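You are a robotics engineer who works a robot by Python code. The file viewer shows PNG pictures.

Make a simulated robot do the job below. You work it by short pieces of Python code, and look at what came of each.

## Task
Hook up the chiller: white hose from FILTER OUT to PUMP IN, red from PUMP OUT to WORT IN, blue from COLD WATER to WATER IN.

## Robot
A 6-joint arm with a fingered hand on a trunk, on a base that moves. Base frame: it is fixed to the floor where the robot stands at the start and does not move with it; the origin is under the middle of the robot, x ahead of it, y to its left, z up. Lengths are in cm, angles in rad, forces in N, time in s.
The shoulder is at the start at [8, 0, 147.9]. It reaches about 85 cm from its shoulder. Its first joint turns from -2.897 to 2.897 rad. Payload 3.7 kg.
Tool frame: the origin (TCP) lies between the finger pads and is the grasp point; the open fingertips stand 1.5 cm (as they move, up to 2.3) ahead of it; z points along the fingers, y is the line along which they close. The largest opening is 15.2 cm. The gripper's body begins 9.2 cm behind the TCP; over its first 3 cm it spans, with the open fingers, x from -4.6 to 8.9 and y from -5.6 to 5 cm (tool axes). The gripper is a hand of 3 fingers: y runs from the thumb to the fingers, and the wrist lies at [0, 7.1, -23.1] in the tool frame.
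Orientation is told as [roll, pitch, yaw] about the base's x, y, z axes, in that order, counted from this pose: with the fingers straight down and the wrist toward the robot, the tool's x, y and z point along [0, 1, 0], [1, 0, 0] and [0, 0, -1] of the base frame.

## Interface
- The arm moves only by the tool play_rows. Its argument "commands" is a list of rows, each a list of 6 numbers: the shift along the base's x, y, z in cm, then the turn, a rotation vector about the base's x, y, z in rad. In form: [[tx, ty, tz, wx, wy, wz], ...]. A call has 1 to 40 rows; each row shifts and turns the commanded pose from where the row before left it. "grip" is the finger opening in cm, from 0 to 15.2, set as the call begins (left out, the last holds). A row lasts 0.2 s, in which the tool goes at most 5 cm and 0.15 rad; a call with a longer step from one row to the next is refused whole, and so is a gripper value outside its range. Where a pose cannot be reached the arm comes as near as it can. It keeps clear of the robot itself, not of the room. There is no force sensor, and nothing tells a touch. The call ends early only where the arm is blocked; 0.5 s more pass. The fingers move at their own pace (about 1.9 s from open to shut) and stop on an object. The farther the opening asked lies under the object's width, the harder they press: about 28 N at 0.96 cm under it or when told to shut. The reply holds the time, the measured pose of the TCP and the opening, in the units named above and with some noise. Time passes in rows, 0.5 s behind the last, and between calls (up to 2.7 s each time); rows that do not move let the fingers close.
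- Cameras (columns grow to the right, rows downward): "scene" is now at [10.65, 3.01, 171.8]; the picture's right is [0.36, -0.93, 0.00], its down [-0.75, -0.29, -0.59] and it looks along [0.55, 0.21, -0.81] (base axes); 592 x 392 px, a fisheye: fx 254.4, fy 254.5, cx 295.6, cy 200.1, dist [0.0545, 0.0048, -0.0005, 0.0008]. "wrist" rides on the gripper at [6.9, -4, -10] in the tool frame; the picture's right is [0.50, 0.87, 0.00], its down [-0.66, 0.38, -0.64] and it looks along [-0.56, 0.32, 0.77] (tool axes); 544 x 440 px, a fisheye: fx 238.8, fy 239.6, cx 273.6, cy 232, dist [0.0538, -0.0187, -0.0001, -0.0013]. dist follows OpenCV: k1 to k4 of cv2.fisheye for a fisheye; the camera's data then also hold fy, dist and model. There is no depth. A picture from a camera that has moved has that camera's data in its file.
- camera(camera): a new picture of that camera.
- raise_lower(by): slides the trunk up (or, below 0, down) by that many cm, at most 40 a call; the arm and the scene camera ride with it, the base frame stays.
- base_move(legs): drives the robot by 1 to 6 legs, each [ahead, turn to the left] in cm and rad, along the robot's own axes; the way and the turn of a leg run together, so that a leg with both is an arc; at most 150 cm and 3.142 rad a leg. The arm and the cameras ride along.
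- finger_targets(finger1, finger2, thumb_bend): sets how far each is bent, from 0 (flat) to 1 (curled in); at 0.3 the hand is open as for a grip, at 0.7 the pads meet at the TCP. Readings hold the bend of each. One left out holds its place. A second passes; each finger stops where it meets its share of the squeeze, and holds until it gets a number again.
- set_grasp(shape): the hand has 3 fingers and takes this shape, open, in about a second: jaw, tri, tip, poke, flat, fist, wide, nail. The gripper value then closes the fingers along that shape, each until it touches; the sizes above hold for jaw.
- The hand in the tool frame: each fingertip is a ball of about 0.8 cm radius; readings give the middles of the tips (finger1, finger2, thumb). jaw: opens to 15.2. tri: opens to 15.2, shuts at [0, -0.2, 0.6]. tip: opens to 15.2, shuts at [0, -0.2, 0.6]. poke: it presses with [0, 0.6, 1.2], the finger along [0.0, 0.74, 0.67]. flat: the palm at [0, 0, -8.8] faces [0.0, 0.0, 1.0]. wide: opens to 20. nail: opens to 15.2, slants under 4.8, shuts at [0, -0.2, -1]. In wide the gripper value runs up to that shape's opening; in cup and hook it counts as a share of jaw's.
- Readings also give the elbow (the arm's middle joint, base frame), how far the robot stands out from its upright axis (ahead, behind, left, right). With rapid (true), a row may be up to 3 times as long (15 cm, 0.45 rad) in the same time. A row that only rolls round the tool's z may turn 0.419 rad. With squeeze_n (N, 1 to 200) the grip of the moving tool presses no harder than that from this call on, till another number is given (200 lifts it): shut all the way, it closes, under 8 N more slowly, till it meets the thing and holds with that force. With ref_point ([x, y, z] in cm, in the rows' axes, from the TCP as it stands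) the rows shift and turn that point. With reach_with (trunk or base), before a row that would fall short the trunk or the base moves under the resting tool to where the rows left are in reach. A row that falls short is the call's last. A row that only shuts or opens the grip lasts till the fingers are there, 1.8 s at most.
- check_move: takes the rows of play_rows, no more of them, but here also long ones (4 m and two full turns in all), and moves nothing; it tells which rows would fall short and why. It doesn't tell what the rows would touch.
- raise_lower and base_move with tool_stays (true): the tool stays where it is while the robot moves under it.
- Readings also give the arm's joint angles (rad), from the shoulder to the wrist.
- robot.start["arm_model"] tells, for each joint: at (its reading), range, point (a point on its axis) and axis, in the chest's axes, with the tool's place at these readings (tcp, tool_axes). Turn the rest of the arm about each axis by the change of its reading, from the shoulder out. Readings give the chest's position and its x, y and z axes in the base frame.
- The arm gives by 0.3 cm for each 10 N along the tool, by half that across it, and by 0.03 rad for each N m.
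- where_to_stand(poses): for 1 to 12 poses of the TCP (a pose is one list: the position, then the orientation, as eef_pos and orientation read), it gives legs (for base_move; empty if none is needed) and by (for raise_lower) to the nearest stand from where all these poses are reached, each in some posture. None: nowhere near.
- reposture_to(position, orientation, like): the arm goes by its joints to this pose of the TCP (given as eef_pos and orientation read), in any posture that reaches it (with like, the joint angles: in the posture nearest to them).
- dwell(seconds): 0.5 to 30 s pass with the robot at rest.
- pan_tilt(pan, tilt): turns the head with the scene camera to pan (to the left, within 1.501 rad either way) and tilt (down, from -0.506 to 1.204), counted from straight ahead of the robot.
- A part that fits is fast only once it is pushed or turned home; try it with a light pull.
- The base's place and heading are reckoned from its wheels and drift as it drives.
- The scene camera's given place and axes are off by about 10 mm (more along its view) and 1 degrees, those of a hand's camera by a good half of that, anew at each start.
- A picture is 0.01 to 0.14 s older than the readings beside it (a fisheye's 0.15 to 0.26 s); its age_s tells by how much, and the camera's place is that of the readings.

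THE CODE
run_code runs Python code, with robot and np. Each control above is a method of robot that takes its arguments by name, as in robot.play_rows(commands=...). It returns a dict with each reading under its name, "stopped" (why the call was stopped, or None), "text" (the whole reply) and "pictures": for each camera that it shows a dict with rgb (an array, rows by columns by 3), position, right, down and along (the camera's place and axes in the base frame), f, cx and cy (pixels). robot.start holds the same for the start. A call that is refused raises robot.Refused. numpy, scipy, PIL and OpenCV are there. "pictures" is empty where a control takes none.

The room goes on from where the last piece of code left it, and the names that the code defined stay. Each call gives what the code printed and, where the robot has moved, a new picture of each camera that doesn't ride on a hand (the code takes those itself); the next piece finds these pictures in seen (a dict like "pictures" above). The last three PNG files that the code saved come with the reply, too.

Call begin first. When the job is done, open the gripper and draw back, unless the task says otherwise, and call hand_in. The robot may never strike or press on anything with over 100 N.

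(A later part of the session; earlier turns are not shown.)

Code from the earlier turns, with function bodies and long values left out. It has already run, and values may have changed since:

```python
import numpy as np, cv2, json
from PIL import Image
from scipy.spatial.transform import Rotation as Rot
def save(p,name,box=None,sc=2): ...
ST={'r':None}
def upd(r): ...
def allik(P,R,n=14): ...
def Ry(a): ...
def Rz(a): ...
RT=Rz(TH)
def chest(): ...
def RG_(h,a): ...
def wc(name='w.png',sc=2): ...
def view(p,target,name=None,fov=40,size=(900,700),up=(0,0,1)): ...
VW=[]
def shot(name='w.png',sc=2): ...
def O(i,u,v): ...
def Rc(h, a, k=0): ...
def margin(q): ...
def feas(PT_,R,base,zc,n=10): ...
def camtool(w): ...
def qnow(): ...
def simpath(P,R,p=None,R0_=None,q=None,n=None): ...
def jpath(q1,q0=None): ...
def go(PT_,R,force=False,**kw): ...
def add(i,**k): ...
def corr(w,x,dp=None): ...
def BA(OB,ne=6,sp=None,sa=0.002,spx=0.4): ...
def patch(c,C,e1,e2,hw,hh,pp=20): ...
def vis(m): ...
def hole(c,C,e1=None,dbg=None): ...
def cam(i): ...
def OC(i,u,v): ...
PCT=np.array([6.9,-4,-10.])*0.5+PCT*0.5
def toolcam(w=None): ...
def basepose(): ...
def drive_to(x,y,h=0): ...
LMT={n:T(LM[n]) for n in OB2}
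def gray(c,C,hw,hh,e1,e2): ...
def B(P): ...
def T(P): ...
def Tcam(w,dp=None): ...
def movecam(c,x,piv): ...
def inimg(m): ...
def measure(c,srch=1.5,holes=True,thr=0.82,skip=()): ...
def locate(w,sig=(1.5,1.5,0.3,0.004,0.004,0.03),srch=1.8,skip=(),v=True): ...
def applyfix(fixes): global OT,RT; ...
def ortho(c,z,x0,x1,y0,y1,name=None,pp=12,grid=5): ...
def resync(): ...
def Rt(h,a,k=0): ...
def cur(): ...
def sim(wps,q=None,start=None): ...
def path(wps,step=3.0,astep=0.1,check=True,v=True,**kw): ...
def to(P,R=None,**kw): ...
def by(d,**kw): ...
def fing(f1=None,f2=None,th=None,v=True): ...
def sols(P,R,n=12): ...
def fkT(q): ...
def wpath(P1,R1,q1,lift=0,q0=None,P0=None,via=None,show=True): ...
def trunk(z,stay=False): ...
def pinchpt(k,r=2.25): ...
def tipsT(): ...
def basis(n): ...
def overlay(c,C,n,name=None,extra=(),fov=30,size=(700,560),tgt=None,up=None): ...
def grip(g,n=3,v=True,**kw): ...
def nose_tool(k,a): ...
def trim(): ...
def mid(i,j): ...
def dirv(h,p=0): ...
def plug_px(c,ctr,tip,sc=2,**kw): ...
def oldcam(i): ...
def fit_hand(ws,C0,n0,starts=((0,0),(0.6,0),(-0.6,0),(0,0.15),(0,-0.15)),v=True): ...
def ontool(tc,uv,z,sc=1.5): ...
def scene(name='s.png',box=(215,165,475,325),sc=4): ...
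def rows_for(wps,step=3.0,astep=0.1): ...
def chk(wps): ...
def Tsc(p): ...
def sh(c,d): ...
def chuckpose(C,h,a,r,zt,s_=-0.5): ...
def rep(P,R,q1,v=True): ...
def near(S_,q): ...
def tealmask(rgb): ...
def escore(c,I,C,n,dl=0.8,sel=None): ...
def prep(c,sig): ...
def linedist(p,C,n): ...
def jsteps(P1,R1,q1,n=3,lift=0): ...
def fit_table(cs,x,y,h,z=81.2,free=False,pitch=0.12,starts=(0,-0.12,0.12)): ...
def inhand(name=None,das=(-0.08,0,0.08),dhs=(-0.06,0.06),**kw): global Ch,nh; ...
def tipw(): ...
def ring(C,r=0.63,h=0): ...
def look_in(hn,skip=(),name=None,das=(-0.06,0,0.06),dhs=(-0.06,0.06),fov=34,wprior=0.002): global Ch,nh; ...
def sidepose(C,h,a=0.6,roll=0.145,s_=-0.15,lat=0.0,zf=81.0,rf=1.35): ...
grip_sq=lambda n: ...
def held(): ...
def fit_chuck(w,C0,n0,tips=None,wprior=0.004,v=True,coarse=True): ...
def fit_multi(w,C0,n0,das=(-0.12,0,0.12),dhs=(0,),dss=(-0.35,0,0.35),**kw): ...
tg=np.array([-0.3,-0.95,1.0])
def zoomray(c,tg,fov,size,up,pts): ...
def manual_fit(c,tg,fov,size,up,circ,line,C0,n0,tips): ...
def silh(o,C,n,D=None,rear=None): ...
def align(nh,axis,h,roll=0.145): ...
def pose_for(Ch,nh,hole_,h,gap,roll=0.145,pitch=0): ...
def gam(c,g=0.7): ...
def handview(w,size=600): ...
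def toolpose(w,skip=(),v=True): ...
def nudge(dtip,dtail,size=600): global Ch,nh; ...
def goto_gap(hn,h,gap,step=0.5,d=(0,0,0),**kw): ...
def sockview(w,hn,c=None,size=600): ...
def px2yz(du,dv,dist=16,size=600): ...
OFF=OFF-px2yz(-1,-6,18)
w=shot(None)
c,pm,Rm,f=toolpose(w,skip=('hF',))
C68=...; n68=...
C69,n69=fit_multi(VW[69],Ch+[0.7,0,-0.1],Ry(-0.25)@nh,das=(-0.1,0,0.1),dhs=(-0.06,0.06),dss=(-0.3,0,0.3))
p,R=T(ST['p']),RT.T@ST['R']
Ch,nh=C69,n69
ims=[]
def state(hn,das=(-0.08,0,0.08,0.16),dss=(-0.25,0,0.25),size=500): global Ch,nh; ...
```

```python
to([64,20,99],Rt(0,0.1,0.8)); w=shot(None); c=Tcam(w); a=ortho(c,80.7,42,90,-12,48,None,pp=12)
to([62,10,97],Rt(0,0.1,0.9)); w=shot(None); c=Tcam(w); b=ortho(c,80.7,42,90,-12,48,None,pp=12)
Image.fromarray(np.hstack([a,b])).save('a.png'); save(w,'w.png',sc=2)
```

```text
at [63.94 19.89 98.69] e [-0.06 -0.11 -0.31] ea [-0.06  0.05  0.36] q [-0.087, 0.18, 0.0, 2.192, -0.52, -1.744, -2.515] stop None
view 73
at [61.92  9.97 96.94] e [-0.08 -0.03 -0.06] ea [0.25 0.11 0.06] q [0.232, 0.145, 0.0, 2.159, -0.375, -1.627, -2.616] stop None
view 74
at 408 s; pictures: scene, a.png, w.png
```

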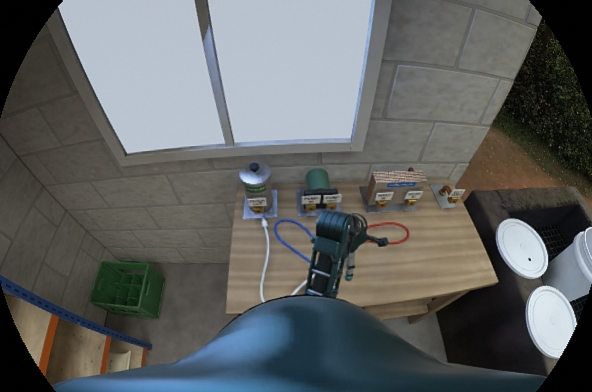

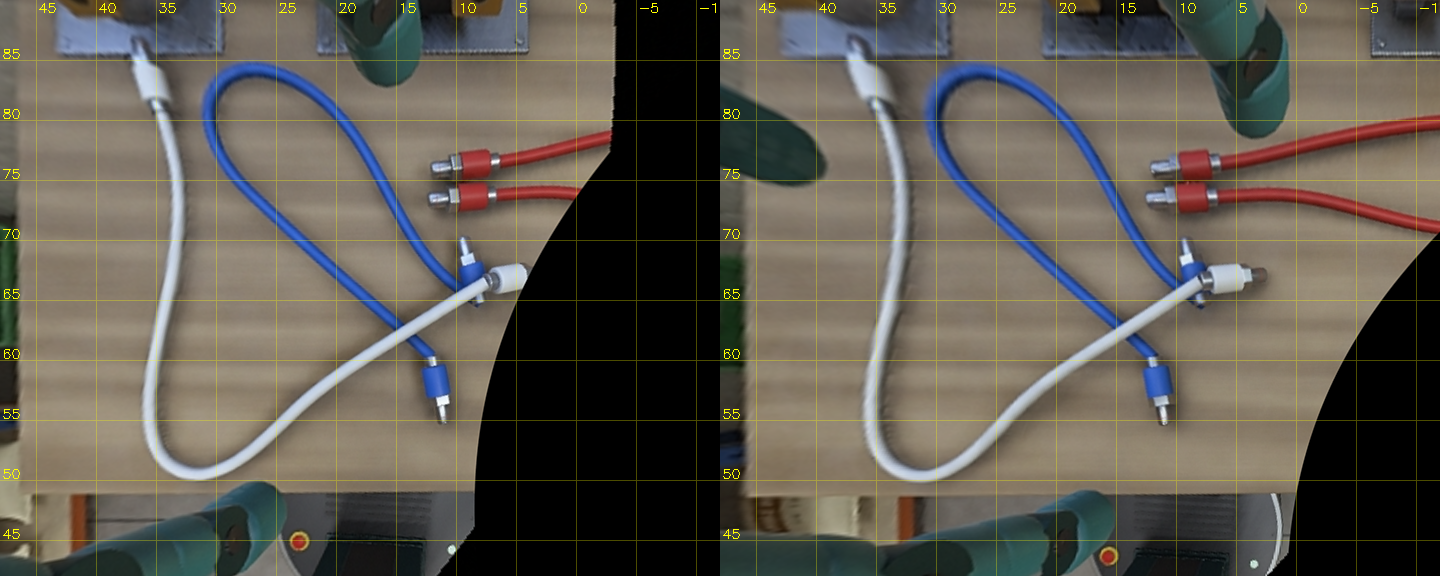

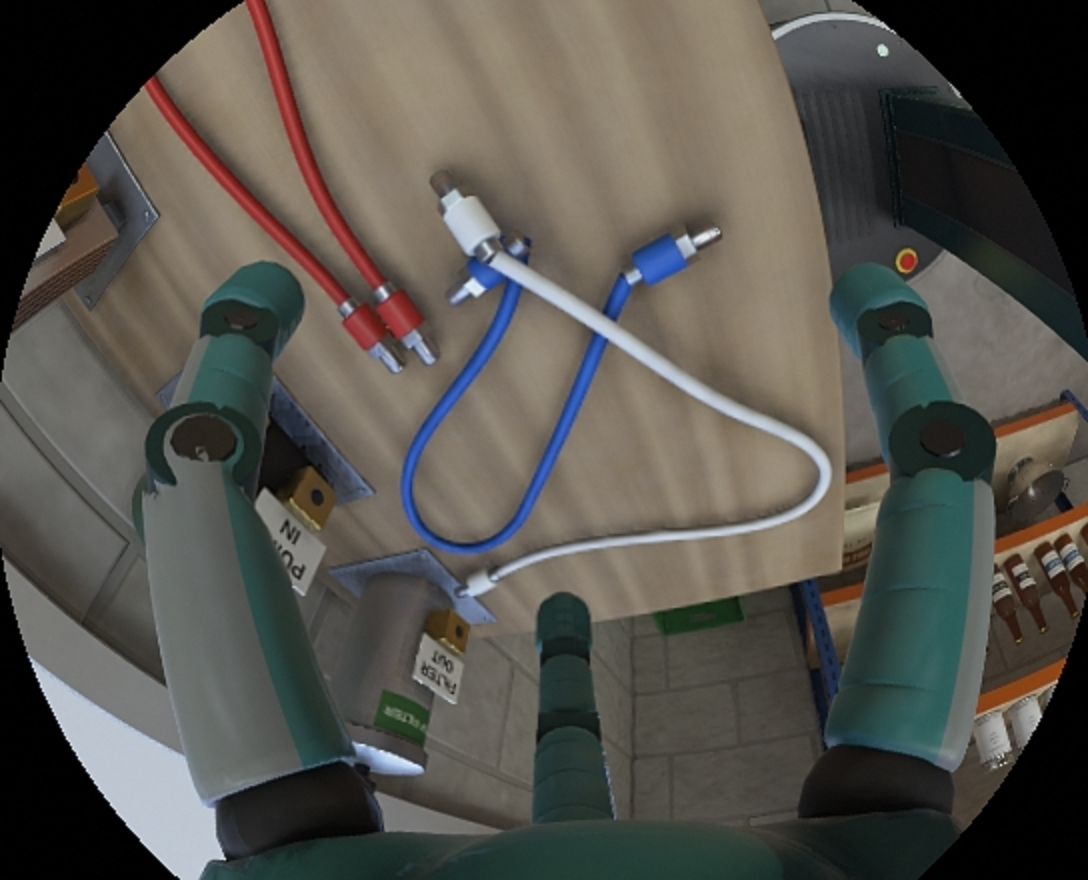

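```python
grip(5.6,6); fing(0.67,0.67)
Pg,Rg_=sidepose([82.6,35.3],0.35,lat=0.5)
to([70,28,96],Rt(0.2,0.4,1.3)); to(Pg+[-5,-1,5.5],Rg_)
w=shot('w.png',1.5); c=Tcam(w); CR,nR,hR=fit_table([c,Tcam(VW[73])],82.6,35.3,0.35,free=True); overlay(gam(c),CR,nR,'a.png',size=(500,400));
```

```text
bend [0.56, 0.55, 0.55] tips [[3.07, 1.81, 0.56], [-3.1, 1.84, 0.61], [0.05, -3.65, 0.66]] 5.56
bend [0.67, 0.67, 0.56] tips [[1.18, 0.69, 0.65], [-1.3, 0.69, 0.58], [0.05, -3.65, 0.66]]
at [69.83 28.11 96.22] e [-0.17  0.11  0.22] ea [ 0.15  0.25 -0.03] q [-0.321, 0.175, 0.0, 2.0, -0.712, -1.63, -1.822] stop None
at [76.5  35.33 87.52] e [-0.25 -0.06  0.01] ea [ 0.15 -0.25  0.07] q [-0.342, 0.236, 0.0, 1.536, -0.572, -1.244, -1.34] stop None
view 75
plug [82.38 34.83 81.17] h 13.4 pitch 2.2 score 0.342
at 416 s; pictures: scene, w.png, a.png
```

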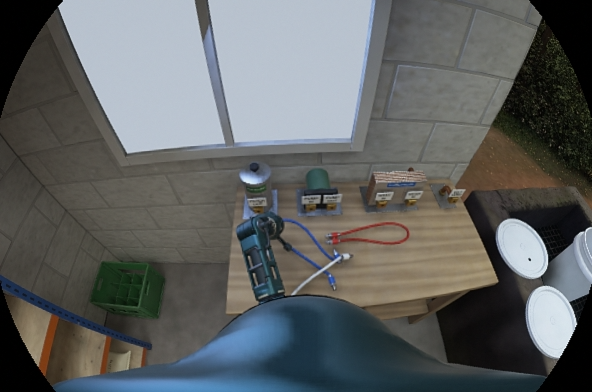

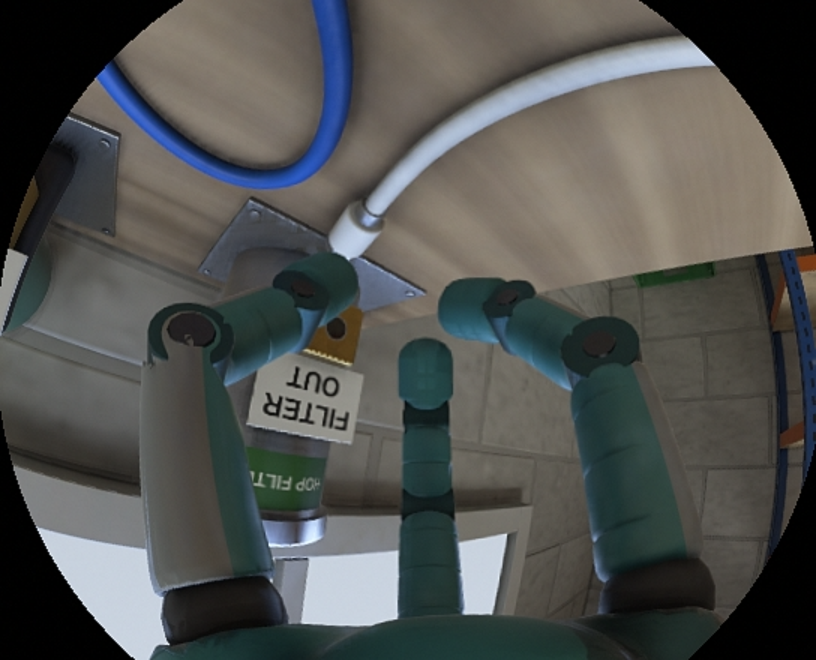

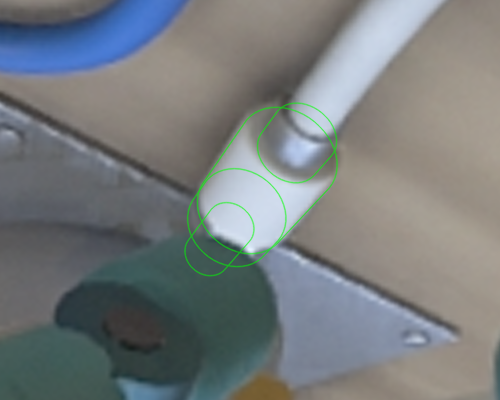

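```python
def side_grab(C,h,s_=-0.15,a=0.6,sq=28,ft=0.69,tt=0.66,up=2.5,roll=0.145,zt=0.0):
    kw=dict(a=a,s_=s_,roll=roll)
    Pg,Rg_=sidepose(C,h,lat=0.5,zf=81.05+zt,**kw); to(Pg+[0,0,up],Rg_,step=1.2,v=False); to(Pg,Rg_,step=0.7,v=False)
    Pg,Rg_=sidepose(C,h,lat=0.15,zf=81.0+zt,**kw); to(Pg,Rg_,step=0.3,v=False); fing(None,None,0.59,v=False)
    Pg,Rg_=sidepose(C,h,lat=0.1,zf=80.8+zt,**kw); to(Pg,Rg_,step=0.3); print(tipsT())
    grip_sq(sq); fing(ft,ft,tt)
    return Rg_.T@(np.array(C)-cur()[0]),Rg_.T@dirv(h,0.06)
trim(); hR=np.radians(17)
Ch,nh=side_grab([82.4,34.9,81.15],hR); print(Ch,nh); assert held()
w=shot(None); a=handview(w,500)
by([-2,0,0.8],step=0.7); by([-4.5,1.5,0],step=1); r=upd(robot.dwell(seconds=0.5)); print(r['fingertips'])
w=shot(None); b=handview(w,500); Image.fromarray(np.hstack([a,b])).save('a.png')
```

```text
at [81.84 35.69 81.99] e [0.12 0.04 0.18] ea [ 0.02 -0.05  0.12] q [-0.333, 0.431, 0.0, 1.021, -0.679, -1.012, -1.094] stop None
[[81.01 36.33 80.9 ]
 [82.94 36.72 82.29]
 [82.98 33.03 80.99]]
bend [0.67, 0.68, 0.64] tips [[1.06, 0.59, 0.79], [-0.95, 0.58, 0.69], [0.03, -2.62, 1.0]]
[-0.07 -1.    0.67] [-0.86  0.01  0.51]
view 76
at [79.8  35.64 82.73] e [ 0.08 -0.01  0.12] ea [-0.04 -0.07  0.18] q [-0.346, 0.353, 0.0, 1.18, -0.656, -1.082, -1.14] stop None
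at [75.37 37.18 82.61] e [0.15 0.04 0.  ] ea [-0.04 -0.07  0.18] q [-0.417, 0.227, 0.0, 1.363, -0.665, -1.171, -1.117] stop None
[[0.96, 0.53, 0.66], [-1.09, 0.67, 0.75], [0.03, -2.62, 1.0]]
view 77
at 427 s; pictures: scene, a.png
```

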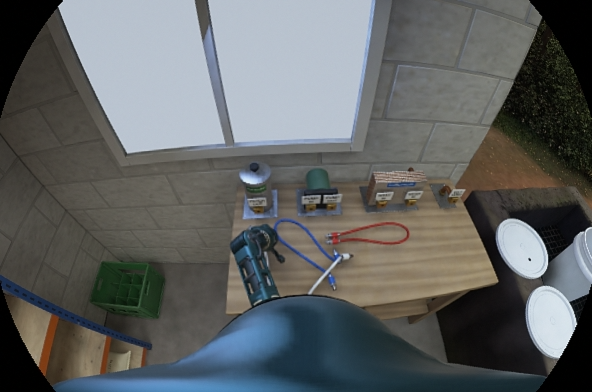

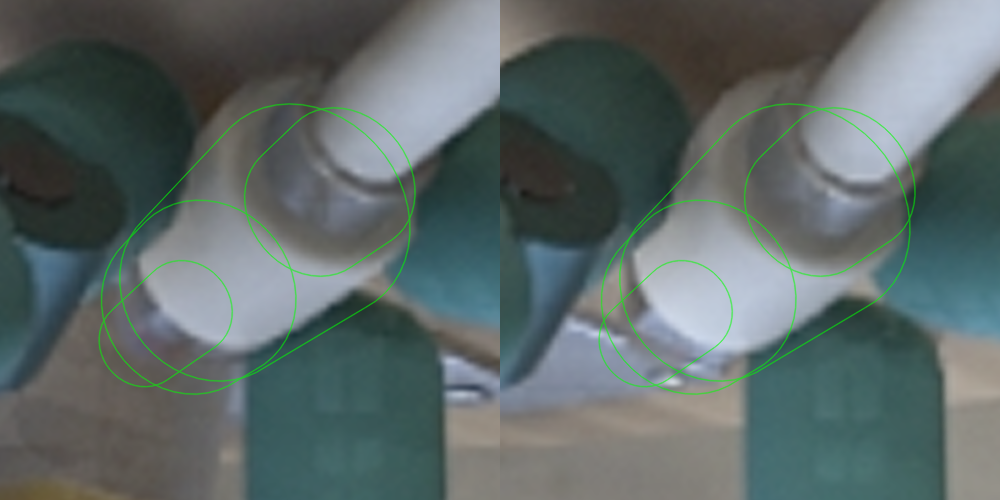

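```python
by([0,0,-0.7],step=0.4)
grip(0,8,squeeze_n=18); w=shot(None); a=handview(w,500)
r=upd(robot.dwell(seconds=3)); print(r['fingertips']); w=shot(None); b=handview(w,500)
Image.fromarray(np.hstack([a,b])).save('a.png')
```

```text
at [75.35 37.15 82.25] e [0.13 0.   0.34] ea [-0.06 -0.38  0.25] q [-0.419, 0.229, 0.0, 1.344, -0.672, -1.155, -1.101] stop None
bend [0.7, 0.71, 0.64] tips [[0.72, 0.45, 0.54], [-0.73, 0.41, 0.55], [0.01, -2.6, 0.87]] 1.07
view 78
[[0.84, 0.39, 0.53], [-0.73, 0.41, 0.55], [0.01, -2.6, 0.87]]
view 79
at 435 s; pictures: scene, a.png
```

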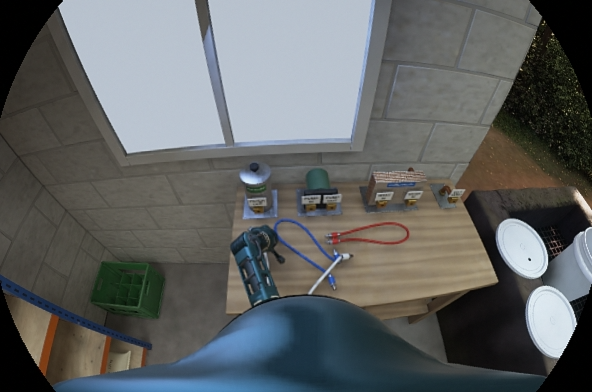

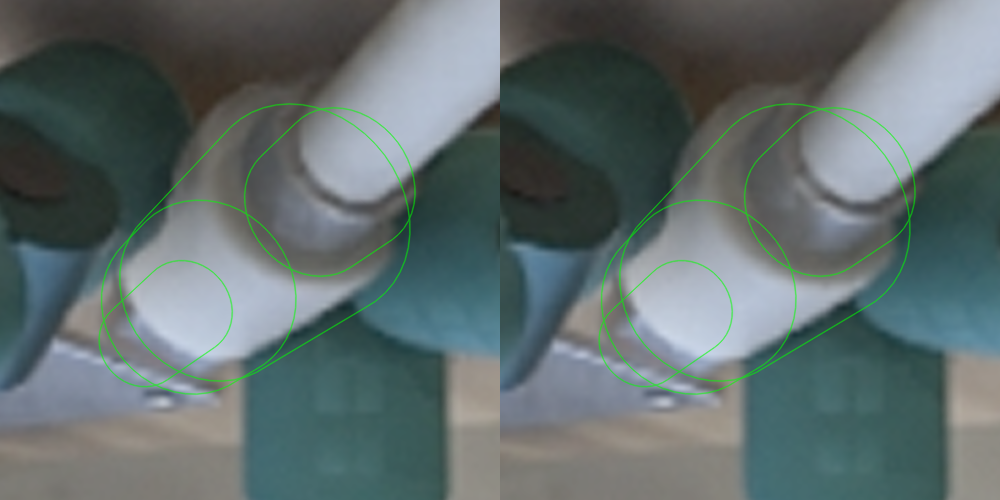

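```python
by([0,0,0.6],step=0.4); p,R=cur(); pc=p+R@np.array([0,-1,0.8])
def about(pc,Rr,d=(0,0,0)):
    p,R=cur(); return pc+Rr@(p-pc)+np.array(d,float),Rr@R
P1,R1=about(pc,Rz(-0.7),(0,-0.5,0)); to(P1,R1,astep=0.06); r=upd(robot.dwell(seconds=1.5)); print(r['fingertips']); w=shot(None); a=handview(w,500)
p,R=cur(); pc=p+R@np.array([0,-1,0.8]); P1,R1=about(pc,Rz(0.38),(0,0,-0.3)); to(P1,R1,astep=0.06)
fing(0.66,0.66,0.57); by([0,0,5],step=1); grip(6,3)
w=shot('w.png',1.5); Image.fromarray(a).save('a.png')
```

```text
at [75.33 37.09 82.53] e [ 0.11 -0.05  0.02] ea [ 0.03 -0.11  0.29] q [-0.417, 0.227, 0.0, 1.365, -0.665, -1.173, -1.117] stop None
at [75.93 36.73 82.6 ] e [ 0.08 -0.2   0.09] ea [-0.19  0.14  0.03] q [-0.565, 0.489, 0.0, 0.948, -0.747, -1.639, -0.375] stop None
[[0.55, 0.39, 0.51], [-0.58, 0.34, 0.42], [0.01, -2.6, 0.87]]
view 80
at [75.55 36.65 82.24] e [ 0.06 -0.18  0.03] ea [-0.11  0.12  0.15] q [-0.501, 0.311, 0.0, 1.227, -0.763, -1.403, -0.768] stop None
bend [0.66, 0.66, 0.56] tips [[1.34, 0.77, 0.65], [-1.4, 0.82, 0.67], [0.01, -3.61, 0.72]]
at [75.8  36.68 87.05] e [ 0.32 -0.15 -0.16] ea [-0.17  0.17 -0.07] q [-0.497, 0.302, 0.0, 1.426, -0.749, -1.543, -0.899] stop None
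bend [0.54, 0.54, 0.55] tips [[3.29, 1.94, 0.58], [-3.35, 1.96, 0.6], [0.13, -3.79, 0.76]] 5.8
view 81
at 447 s; pictures: scene, w.png, a.png
```

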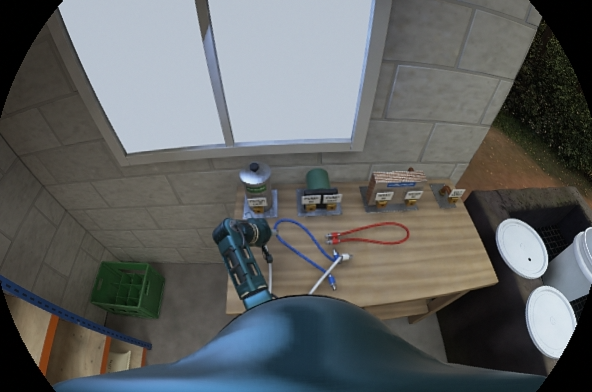

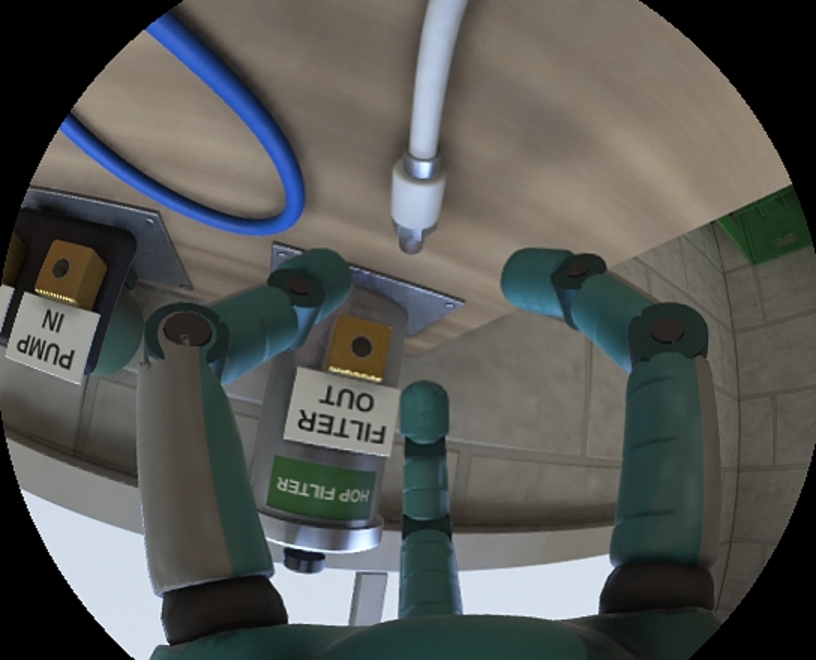

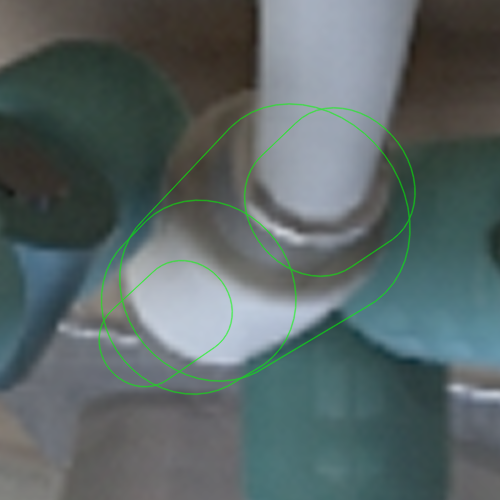

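```python
c=Tcam(VW[81]); CR,nR,hR=plug_px(c,(417,195),(410,246),1.5)
to([73,36,91],Rt(0.2,0.05,1.15)); w=shot('w.png',1.5); CR,nR,hR=fit_table([c,Tcam(w)],CR[0],CR[1],hR,free=True)
ortho(Tcam(w),80.6,58,84,24,46,'a.png',pp=25,grid=2);
```

```text
plug [75.88 35.34 81.2 ] h 20.2 pitch 6.9 score 0.328
at [73.02 35.75 91.  ] e [ 0.02 -0.25 -0.  ] ea [-0.07 -0.    0.05] q [-0.456, 0.482, 0.0, 1.401, -0.7, -1.663, -1.869] stop None
view 82
plug [75.69 35.33 81.42] h 19.9 pitch 5.1 score 0.337
at 450 s; pictures: scene, w.png, a.png
```

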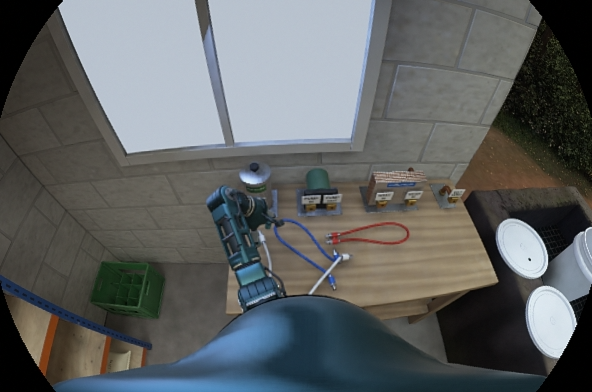

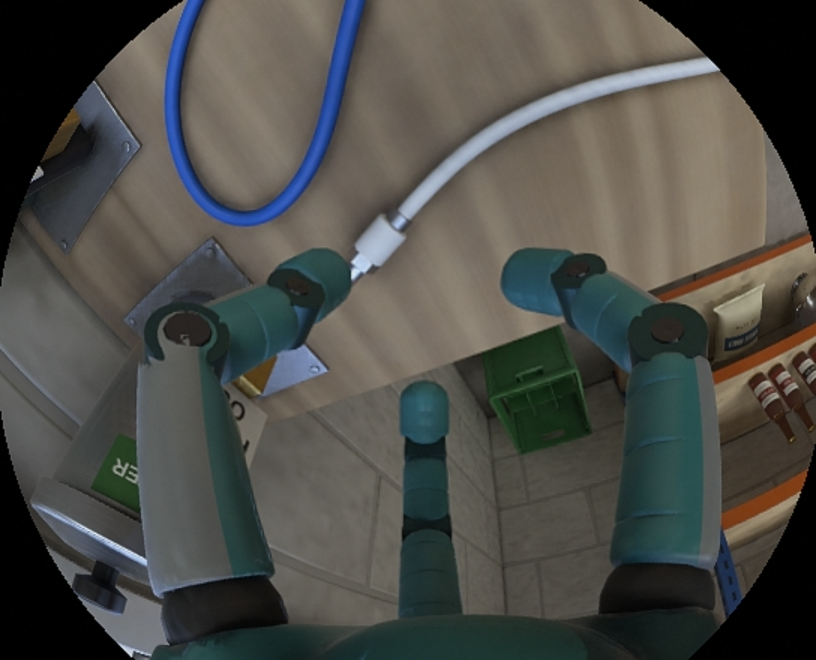

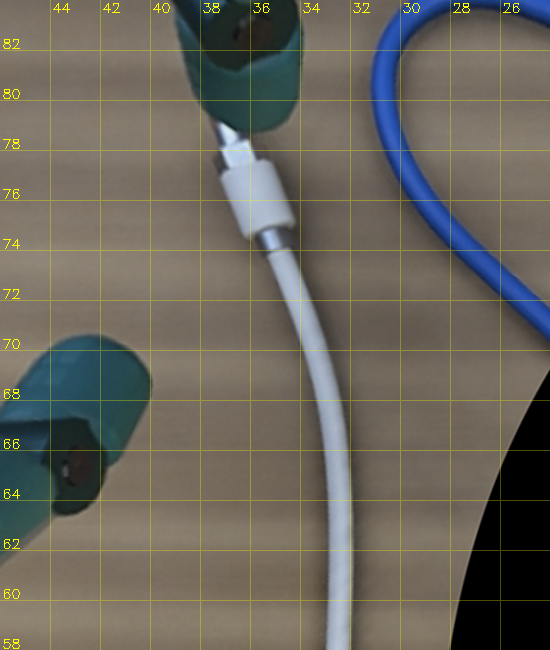

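```python
Cn=np.array([0,-0.85,0.7]); nn_=np.array([-0.87,0.0,0.49])
for zc in (120,128,138):
    for roll in (-0.5,-0.8,-1.05):
        out=[]
        for gap in (6,-1.7):
            P,R=pose_for(Cn,nn_,LMT['hF'],0.01,gap,roll=roll); c_,A=chest(); c_=c_.copy(); c_[2]=zc
            out.append(allik(A.T@(B(P)-c_),A.T@RT@R,n=6))
        print(zc,roll,out)
```

```text
120 -0.5 [[array([-0.72,  0.59,  0.  ,  1.36, -1.39, -1.9 , -1.42])], [array([-0.64,  0.82,  0.  ,  0.9 , -1.31, -1.77, -1.21])]]
120 -0.8 [[array([-0.78,  0.64,  0.  ,  1.04, -1.61, -1.89, -1.34])], []]
120 -1.05 [[array([-0.8 ,  0.74,  0.  ,  0.65, -1.75, -1.93, -1.21])], []]
128 -0.5 [[array([-0.72,  0.56,  0.  ,  1.11, -1.3 , -1.84, -1.13])], [array([-0.64,  0.95,  0.  ,  0.31, -1.25, -1.64, -0.77])]]
128 -0.8 [[array([-0.78,  0.74,  0.  ,  0.54, -1.47, -1.88, -0.92])], []]
128 -1.05 [[], []]
138 -0.5 [[], []]
138 -0.8 [[], []]
138 -1.05 [[], []]
at 450 s; pictures: none, as the robot has not moved
```

```python
def feas2(P,R,base,zc,n=6):
    A=Rz(base[2] if len(base)>2 else 0); return allik(A.T@(np.array(P)-[base[0],base[1],zc]),A.T@R,n)
Pp,Rp=sidepose(CR,hR,a=0.55)
for base in ((20,38),(20,46)):
  for zc in (122,130):
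    print(base,zc,'pick',feas2(Pp,Rp,base,zc))
    for roll in (-0.8,-1.05):
        print('   ',roll,[feas2(*pose_for(Cn,nn_,LMT['hF'],0.01,gap,roll=roll),base,zc) for gap in (6,-1.7)])
```

```text
(20, 38) 122 pick [array([ 0.06,  0.23,  0.  ,  1.98, -0.34, -1.55, -1.85])]
    -0.8 [[array([-0.48,  0.33,  0.  ,  1.49, -1.59, -1.66, -1.48])], [array([-0.41,  0.57,  0.  ,  1.1 , -1.57, -1.59, -1.32])]]
    -1.05 [[array([-0.52,  0.35,  0.  ,  1.26, -1.8 , -1.67, -1.39])], [array([-0.44,  0.63,  0.  ,  0.77, -1.79, -1.64, -1.17])]]
(20, 38) 130 pick [array([ 0.06,  0.15,  0.  ,  1.77, -0.36, -1.27, -1.75])]
    -0.8 [[array([-0.48,  0.34,  0.  ,  1.18, -1.56, -1.66, -1.17])], [array([-0.41,  0.66,  0.  ,  0.62, -1.56, -1.58, -0.93])]]
    -1.05 [[array([-0.52,  0.44,  0.  ,  0.8 , -1.75, -1.75, -1.02])], []]
(20, 46) 122 pick [array([ 0.29,  0.27,  0.  ,  1.92, -0.2 , -1.48, -2.02])]
    -0.8 [[array([-0.29,  0.24,  0.  ,  1.63, -1.54, -1.48, -1.53])], [array([-0.25,  0.48,  0.  ,  1.27, -1.54, -1.42, -1.39])]]
    -1.05 [[array([-0.33,  0.25,  0.  ,  1.42, -1.79, -1.48, -1.4 ])], [array([-0.28,  0.5 ,  0.  ,  1.01, -1.81, -1.46, -1.24])]]
(20, 46) 130 pick [array([ 0.29,  0.19,  0.  ,  1.72, -0.21, -1.2 , -1.96])]
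    -0.8 [[array([-0.29,  0.24,  0.  ,  1.33, -1.57, -1.47, -1.22])], [array([-0.25,  0.52,  0.  ,  0.89, -1.59, -1.42, -1.05])]]
    -1.05 [[array([-0.33,  0.3 ,  0.  ,  1.03, -1.81, -1.55, -1.07])], []]
at 450 s; pictures: none, as the robot has not moved
```

```python
to([66,26,104],Rt(0,0.5,1.3))
drive_to(20,42); resync()
to([70,34,104],Rt(0,0.5,1.4)); trunk(127)
fx=[]
for P,R in [([70,28,93],Rt(0,0.45,1.4)),([72,22,92],Rt(0,0.5,1.5))]:
    to(P,R); w=shot('w.png',1.2); c,f=locate(w); fx.append(f)
```

```text
at [ 66.05  26.11 104.03] e [0.05 0.11 0.03] ea [0.03 0.11 0.2 ] q [-0.367, 0.185, 0.0, 2.307, -0.902, -1.895, -1.869] stop None
None [20.57 41.84 -0.01] [51.5, 26.8, 30.4, 30.4]
at [ 69.89  33.95 103.87] e [-0.11 -0.05 -0.13] ea [-0.28  0.01  0.11] q [0.005, 0.211, 0.0, 2.269, -0.703, -1.805, -1.934] stop None
chest [10.35, 45.13, 127.37] None [69.73 34.02 92.9 ]
resync [0.27 0.04 0.54]
at [70.   27.97 92.92] e [ 0.   -0.03 -0.08] ea [ 0.55 -0.01  0.1 ] q [0.204, 0.262, 0.0, 2.204, -0.567, -1.761, -2.054] stop None
view 83
locate n 10 rms 0.09 shift [ 0.14 -0.39  0.14] deg [-0.04 -0.01  0.05]
at [72.04 21.8  91.93] e [ 0.04 -0.2  -0.07] ea [ 0.29 -0.06  0.23] q [0.361, 0.321, 0.0, 2.051, -0.469, -1.651, -1.99] stop None
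view 84
code16:23: RuntimeWarning: divide by zero encountered in divide
  wgt=np.clip((hi*0.75+lo*0.25-g)/(0.5*(hi-lo)),0,1)*(rr<1.05)
code16:23: RuntimeWarning: invalid value encountered in divide
  wgt=np.clip((hi*0.75+lo*0.25-g)/(0.5*(hi-lo)),0,1)*(rr<1.05)
locate n 9 rms 0.07 shift [ 0.24 -0.53  0.1 ] deg [ 0.01 -0.    0.02]
at 467 s; pictures: scene, w.png
```

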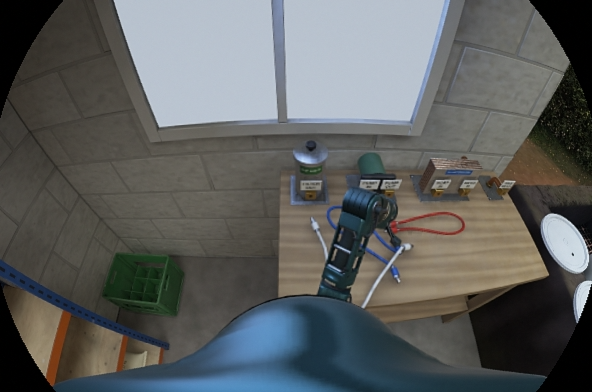

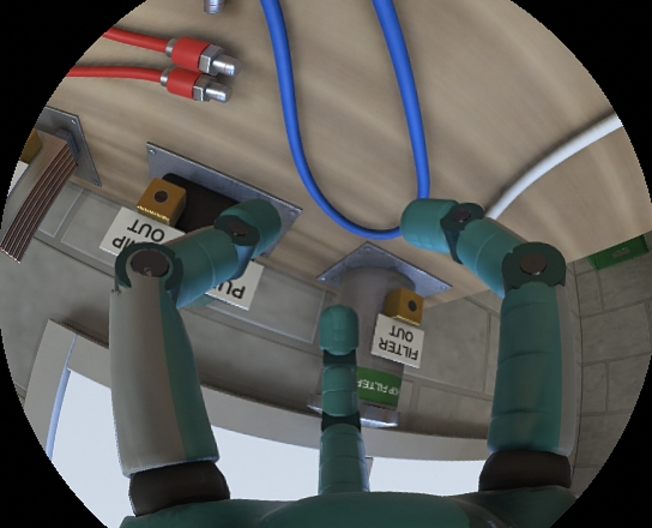

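```python
applyfix(fx); trim()
def sidepose(C,h,a=0.3,roll=0.09,s_=-0.2,lat=0.0,zf=81.0,rf=1.75,ya=-0.78):
    n=dirv(h); R=Rot.from_rotvec(n*roll).as_matrix()@Rt(h,a,1.5); l=np.cross([0,0,1],n)
    P=np.array([C[0],C[1],0])+n*s_+l*lat-(R@np.array([0,ya,0.55]))*[1,1,0]
    P[2]=zf-(R@np.array([0.866*rf,0.5*rf,0.55]))[2]
    return P,R
grip(5.6,2); fing(0.648,0.648)
Pg,Rg_=sidepose(CR,hR,lat=0.45); to(Pg+[-1.5,0,5],Rg_); w=shot(None); c1=Tcam(w)
to(Pg+[0,0,2.6],Rg_); w=shot(None); c2=Tcam(w)
CR,nR,hR=fit_table([c1,c2],CR[0],CR[1],hR,free=True)
Image.fromarray(np.hstack([overlay(gam(c1),CR,nR,size=(500,400)),overlay(gam(c2),CR,nR,size=(500,400))])).save('a.png')
```

```text
frame 0.24364605669134082 [ 0.18 -0.28 -0.05]
bend [0.55, 0.55, 0.55] tips [[3.12, 1.73, 0.61], [-3.01, 1.8, 0.58], [-0.06, -3.64, 0.62]] 5.52
bend [0.64, 0.63, 0.55] tips [[1.82, 1.02, 0.65], [-1.75, 0.96, 0.66], [-0.06, -3.64, 0.62]]
at [73.45 36.39 86.99] e [-0.    0.08  0.1 ] ea [-0.29 -0.04  0.05] q [0.047, 0.311, 0.0, 1.932, -0.459, -1.716, -2.058] stop None
view 85
at [74.98 36.44 84.47] e [ 0.03  0.13 -0.02] ea [-0.32 -0.12 -0.02] q [0.042, 0.319, 0.0, 1.815, -0.456, -1.62, -2.005] stop None
view 86
plug [75.82 35.28 81.36] h 21.0 pitch 8.5 score 0.344
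at 472 s; pictures: scene, a.png
```

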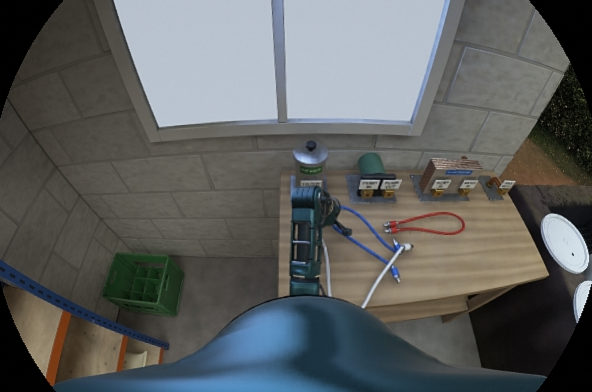

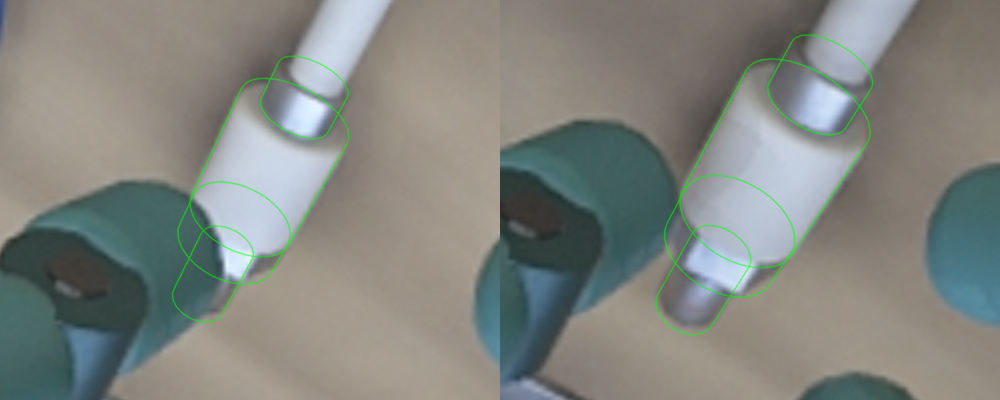

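```python
def side_grab(C,h,s_=-0.2,a=0.3,roll=0.09,sq=18,zt=0.0,ya=-0.78):
    kw=dict(a=a,s_=s_,roll=roll,ya=ya)
    Pg,Rg_=sidepose(C,h,lat=0.45,zf=81.15+zt,**kw); to(Pg+[0,0,2.2],Rg_,step=1.2,v=False); to(Pg,Rg_,step=0.7,v=False)
    Pg,Rg_=sidepose(C,h,lat=0.05,zf=81.1+zt,**kw); to(Pg,Rg_,step=0.3,v=False); grip_sq(6); fing(None,None,0.622)
    Pg,Rg_=sidepose(C,h,lat=0.05,zf=80.8+zt,**kw); to(Pg,Rg_,step=0.3); print(tipsT())
    grip(0,8,squeeze_n=sq); print(tipsT())
    return Rg_.T@(np.array(C)-T(ST['p'])),Rg_.T@dirv(h,0.08)
Ch,nh=side_grab(CR,hR); print('expected',Ch,nh); assert held()
w,a=inhand(dhs=(0,),dss=(-0.3,0,0.3))
by([0,0,1.5],step=0.5); w,b=inhand(dhs=(0,),dss=(-0.3,0,0.3))
Image.fromarray(np.hstack([a,b])).save('a.png')
```

```text
bend [0.64, 0.64, 0.62] tips [[1.76, 1.02, 0.71], [-1.78, 0.99, 0.7], [0.01, -2.44, 0.7]]
at [75.27 36.03 81.91] e [0.07 0.15 0.22] ea [-0.23 -0.21 -0.15] q [0.058, 0.298, 0.0, 1.74, -0.44, -1.52, -1.99] stop None
[[73.5  36.53 81.  ]
 [76.71 37.63 82.03]
 [76.22 34.   81.05]]
bend [0.7, 0.69, 0.61] tips [[0.98, 0.63, 0.33], [-1.01, 0.6, 0.33], [-0.04, -2.37, 0.61]] 2.49
[[74.2  36.33 81.32]
 [76.   36.93 81.9 ]
 [76.25 33.91 81.09]]
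expected [-0.17 -0.92  0.5 ] [-0.98  0.01  0.22]
view 87
tips [[1.03, 0.64, 0.37], [-1.01, 0.59, 0.29], [-0.04, -2.37, 0.61]]
score 0.380 C [-0.44 -0.93  0.56] n [-0.979, -0.104, 0.174] a_eff 10.1 tip [-3.93 -1.3   1.18] d [1.41 1.61 1.47] s [-1.63  0.35 -0.23]
at [75.32 36.03 83.21] e [0.12 0.15 0.02] ea [-0.23 -0.21 -0.04] q [0.058, 0.314, 0.0, 1.775, -0.44, -1.564, -2.011] stop None
view 88
tips [[1.03, 0.64, 0.37], [-1.01, 0.59, 0.29], [-0.03, -2.57, 0.61]]
score 0.364 C [-0.25 -0.93  0.46] n [-0.967, -0.005, 0.254] a_eff 14.7 tip [-3.69 -0.95  1.37] d [1.58 1.57 1.65] s [-1.27  0.68 -0.17]
  alt score 0.361 C [-0.28 -1.    0.37] n [-0.979, -0.117, 0.168] a_eff 9.7 tip [-3.77 -1.41  0.97] d [1.49 1.67 1.61] s [-1.48  0.51 -0.02]
at 482 s; pictures: scene, a.png
```

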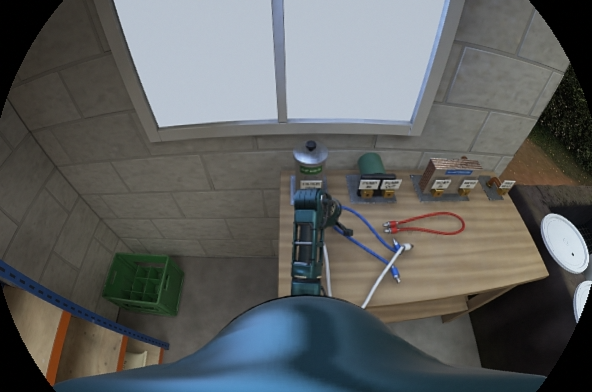

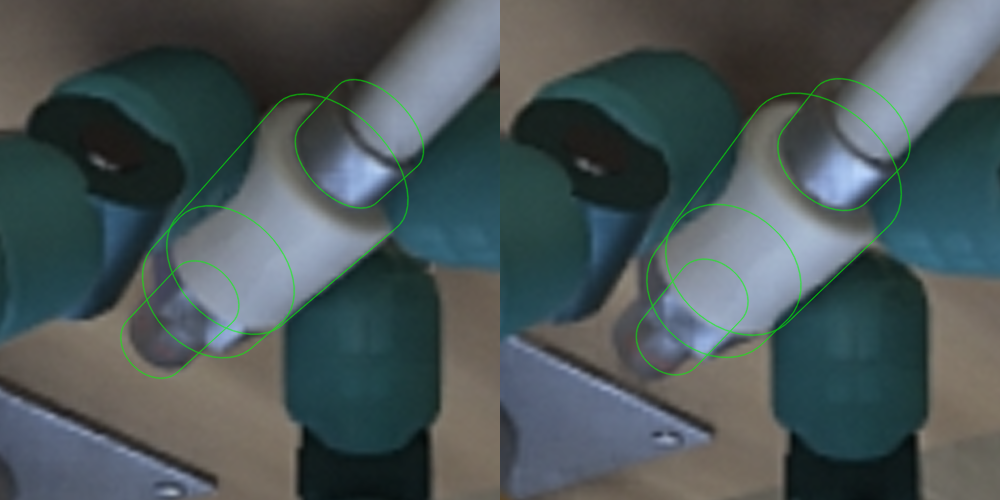

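```python
Ch=np.array([-0.33,-0.98,0.45]); nh=np.array([-0.979,-0.11,0.17]); nh/=np.linalg.norm(nh)
ROLL=-0.85
Pa,Ra=pose_for(Ch,nh,LMT['hF']+[0,-0.5,-1.2],0.15,6.3,roll=ROLL/2,pitch=0.06)
P1,R1=pose_for(Ch,nh,LMT['hF'],0.01,5.0,roll=ROLL)
wps=[(Pa,Ra),(P1,R1)]; print(sim(wps+[pose_for(Ch,nh,LMT['hF'],0.01,-1.8,roll=ROLL)])); r=chk(wps+[pose_for(Ch,nh,LMT['hF'],0.01,-1.8,roll=ROLL)])
if 'fall short' not in r['text']:
    path(wps,step=0.8,astep=0.05); w=shot('w.png',1.5); a=handview(w); print(ST['r']['fingertips'])
    r=upd(robot.dwell(seconds=4)); print(r['fingertips']); w=shot(None); b=handview(w); Image.fromarray(np.hstack([a,b])).save('a.png')
    c,pm,Rm,f=toolpose(w); print('off',pm-cur()[0])
```

```text
(array([-0.36,  0.92,  0.  ,  0.24, -1.49, -1.66, -1.11]), {'maxstep': 0.35, 'err': 0.71, 'margin': 0.2})
would fall short: row 4 (row 4: the arm is stretched; short by 1.0 cm and 0.0 rad; the last pose is in reach with the trunk moved by -15.0 cm; with reach_with the robot looks for a place from which the rows are in reach)
fingertips at the last pose, as now bent (base frame): [[71.0, 56.1, 84.4], [72.7, 57.0, 84.5], [72.8, 54.5, 86.6]]
at 482 s; pictures: scene
```

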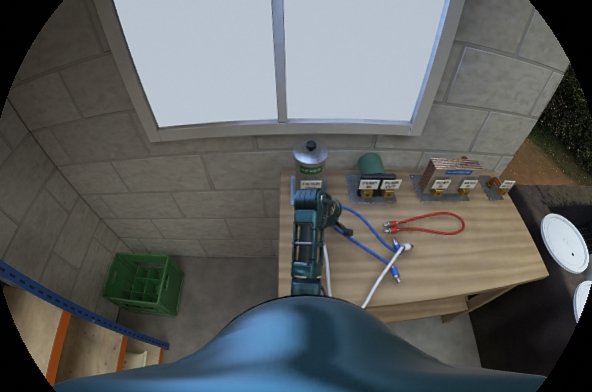

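```python
p,R=cur(); b=basepose()
for zc in (114,117,120):
    print(zc,[feas2(P_,R_,b,zc) for P_,R_ in [(p,R),(Pa,Ra),(P1,R1),pose_for(Ch,nh,LMT['hF'],0.01,-2.0,roll=ROLL)]])
```

```text
114 [[array([ 0.08,  0.54,  0.  ,  1.99, -0.47, -1.96, -2.21])], [array([-0.23,  0.47,  0.  ,  1.9 , -1.15, -1.76, -2.19])], [array([-0.39,  0.56,  0.  ,  1.46, -1.62, -1.74, -1.99])], [array([-0.35,  0.78,  0.  ,  1.03, -1.57, -1.7 , -1.78])]]
117 [[array([ 0.08,  0.47,  0.  ,  1.96, -0.46, -1.88, -2.16])], [array([-0.23,  0.42,  0.  ,  1.86, -1.13, -1.72, -2.1 ])], [array([-0.39,  0.54,  0.  ,  1.38, -1.6 , -1.75, -1.89])], [array([-0.35,  0.77,  0.  ,  0.93, -1.56, -1.7 , -1.67])]]
120 [[array([ 0.08,  0.42,  0.  ,  1.91, -0.44, -1.79, -2.12])], [array([-0.23,  0.38,  0.  ,  1.8 , -1.12, -1.68, -2.01])], [array([-0.39,  0.52,  0.  ,  1.3 , -1.59, -1.75, -1.78])], [array([-0.35,  0.78,  0.  ,  0.8 , -1.54, -1.7 , -1.55])]]
at 482 s; pictures: none, as the robot has not moved
```

```python
trunk(119,stay=True)
wps=[(Pa,Ra),(P1,R1)]; r=chk(wps+[pose_for(Ch,nh,LMT['hF'],0.01,-1.8,roll=ROLL)])
if 'fall short' not in r['text']:
    path(wps,step=0.8,astep=0.05); w=shot('w.png',1.5); a=handview(w); print(ST['r']['fingertips'])
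    r=upd(robot.dwell(seconds=4)); print(r['fingertips']); w=shot(None); b=handview(w); Image.fromarray(np.hstack([a,b])).save('a.png')
    c,pm,Rm,f=toolpose(w); print('off',pm-cur()[0])
```

```text
chest [10.5, 45.1, 118.88] None [75.27 36.03 83.22]
every row is in reach
fingertips at the last pose, as now bent (base frame): [[71.0, 56.1, 84.4], [72.8, 57.0, 84.5], [72.8, 54.5, 86.6]]
at [76.26 37.41 85.05] e [-0.15 -0.13 -0.01] ea [-0.16 -0.36 -0.01] q [-0.412, 0.517, 0.0, 1.346, -1.599, -1.751, -1.826] stop None
view 89
[[0.99, 0.45, 0.38], [-1.01, 0.59, 0.29], [-0.03, -2.57, 0.61]]
[[0.99, 0.45, 0.38], [-1.01, 0.59, 0.29], [-0.03, -2.57, 0.61]]
view 90
locate n 8 rms 0.23 shift [-0.08  0.12 -0.11] deg [-0.09  0.02  0.07]
off [-0.16  0.07 -0.06]
at 493 s; pictures: scene, w.png, a.png
```

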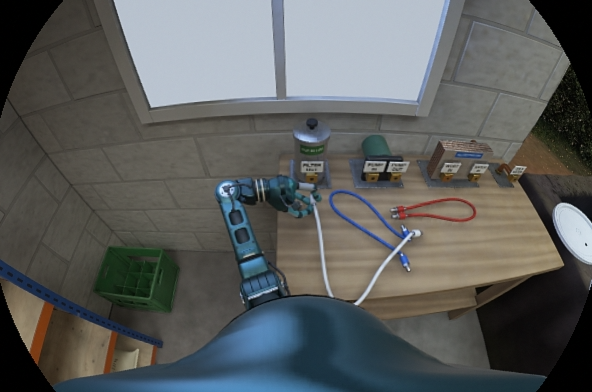

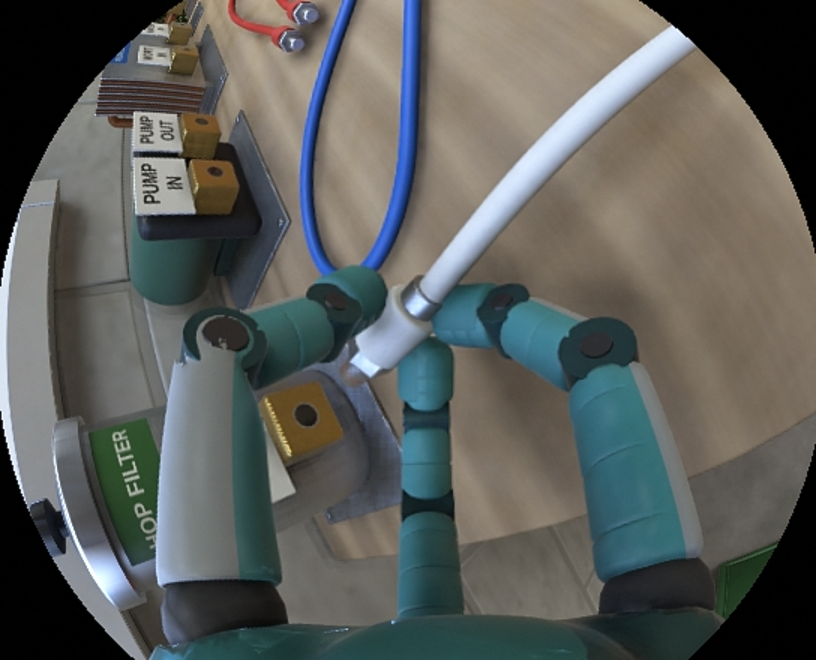

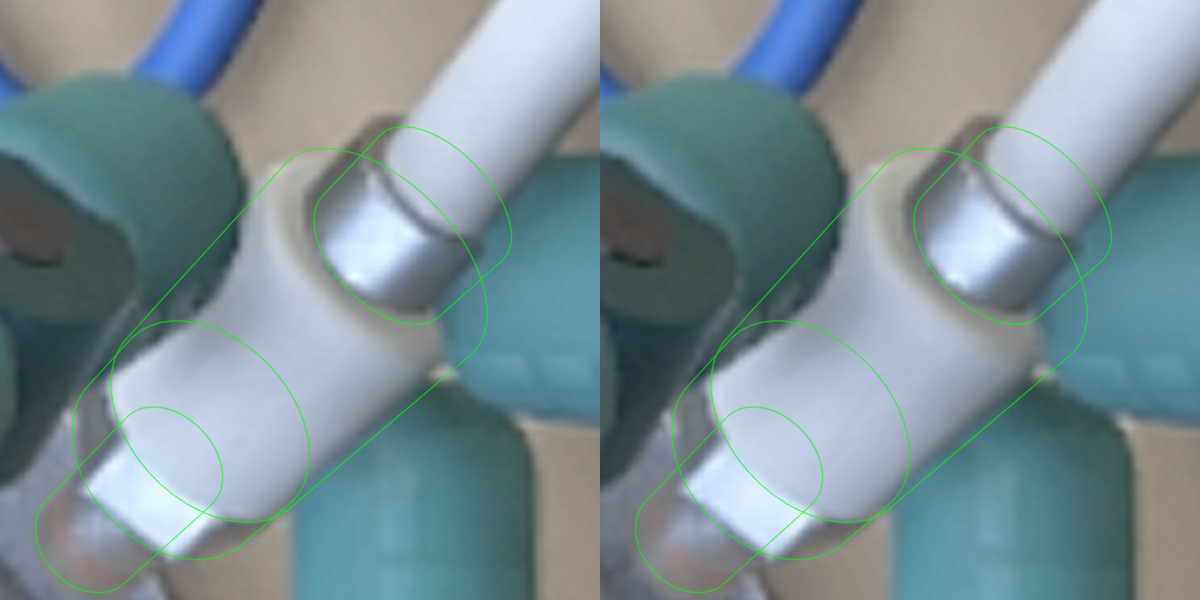

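```python
tg=np.array([-0.9,-1.0,0.7])
Ch,nh=fit_multi(VW[90],Ch,nh,das=(-0.06,0,0.06),dhs=(-0.05,0.05),dss=(-0.3,0,0.3)); a=handview(VW[90],500)
OFF=pm-cur()[0]
def goto_gap(hn,h,gap,step=0.5,d=(0,0,0),pitch=0,**kw):
    P,R=pose_for(Ch,nh,LMT[hn],h,gap,roll=ROLL,pitch=pitch); return to(P-OFF+np.array(d),R,step=step,astep=0.04,**kw)
def sczoom(hn,size=500,fov=9,n=3):
    ps=[robot.camera(camera='scene')['pictures']['scene'] for _ in range(n)]
    c=Tsc(ps[0]); c['rgb']=np.mean([p['rgb'] for p in ps],0).astype(np.uint8)
    return view(gam(c,0.8),LMT[hn]+[-1.5,0,0]+SCO,None,fov,(size,size))[0],c
SCO=np.array([0,-1.5,0])
goto_gap('hF',0.01,2.0); w=shot(None); c,pm,Rm,f=toolpose(w); print('off',pm-cur()[0]); b=sockview(w,'hF',size=500); print(ST['r']['fingertips'])
z_,sc_=sczoom('hF',fov=12)
Image.fromarray(np.hstack([a,b,z_])).save('a.png')
```

```text
score 0.350 C [-0.59 -0.96  0.71] n [-0.994, -0.094, 0.056] a_eff 3.2 tip [-4.13 -1.29  0.91] d [1.27 1.64 1.66] s [-1.72  0.25 -0.41]
  alt score 0.341 C [-0.39 -0.98  0.52] n [-0.994, -0.047, 0.096] a_eff 5.5 tip [-3.93 -1.15  0.86] d [1.36 1.62 1.61] s [-1.45  0.52 -0.27]
at [79.38 37.67 85.45] e [ 0.02 -0.03  0.11] ea [-0.19 -0.3   0.26] q [-0.38, 0.717, 0.0, 0.981, -1.578, -1.813, -1.726] stop None
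view 91
locate n 3 rms 0.07 shift [-0.09  0.15 -0.1 ] deg [-0.05  0.04  0.08]
off [-0.    0.06 -0.04]
[[0.99, 0.45, 0.38], [-0.85, 0.46, 0.33], [-0.03, -2.57, 0.61]]
at 496 s; pictures: scene, a.png
```

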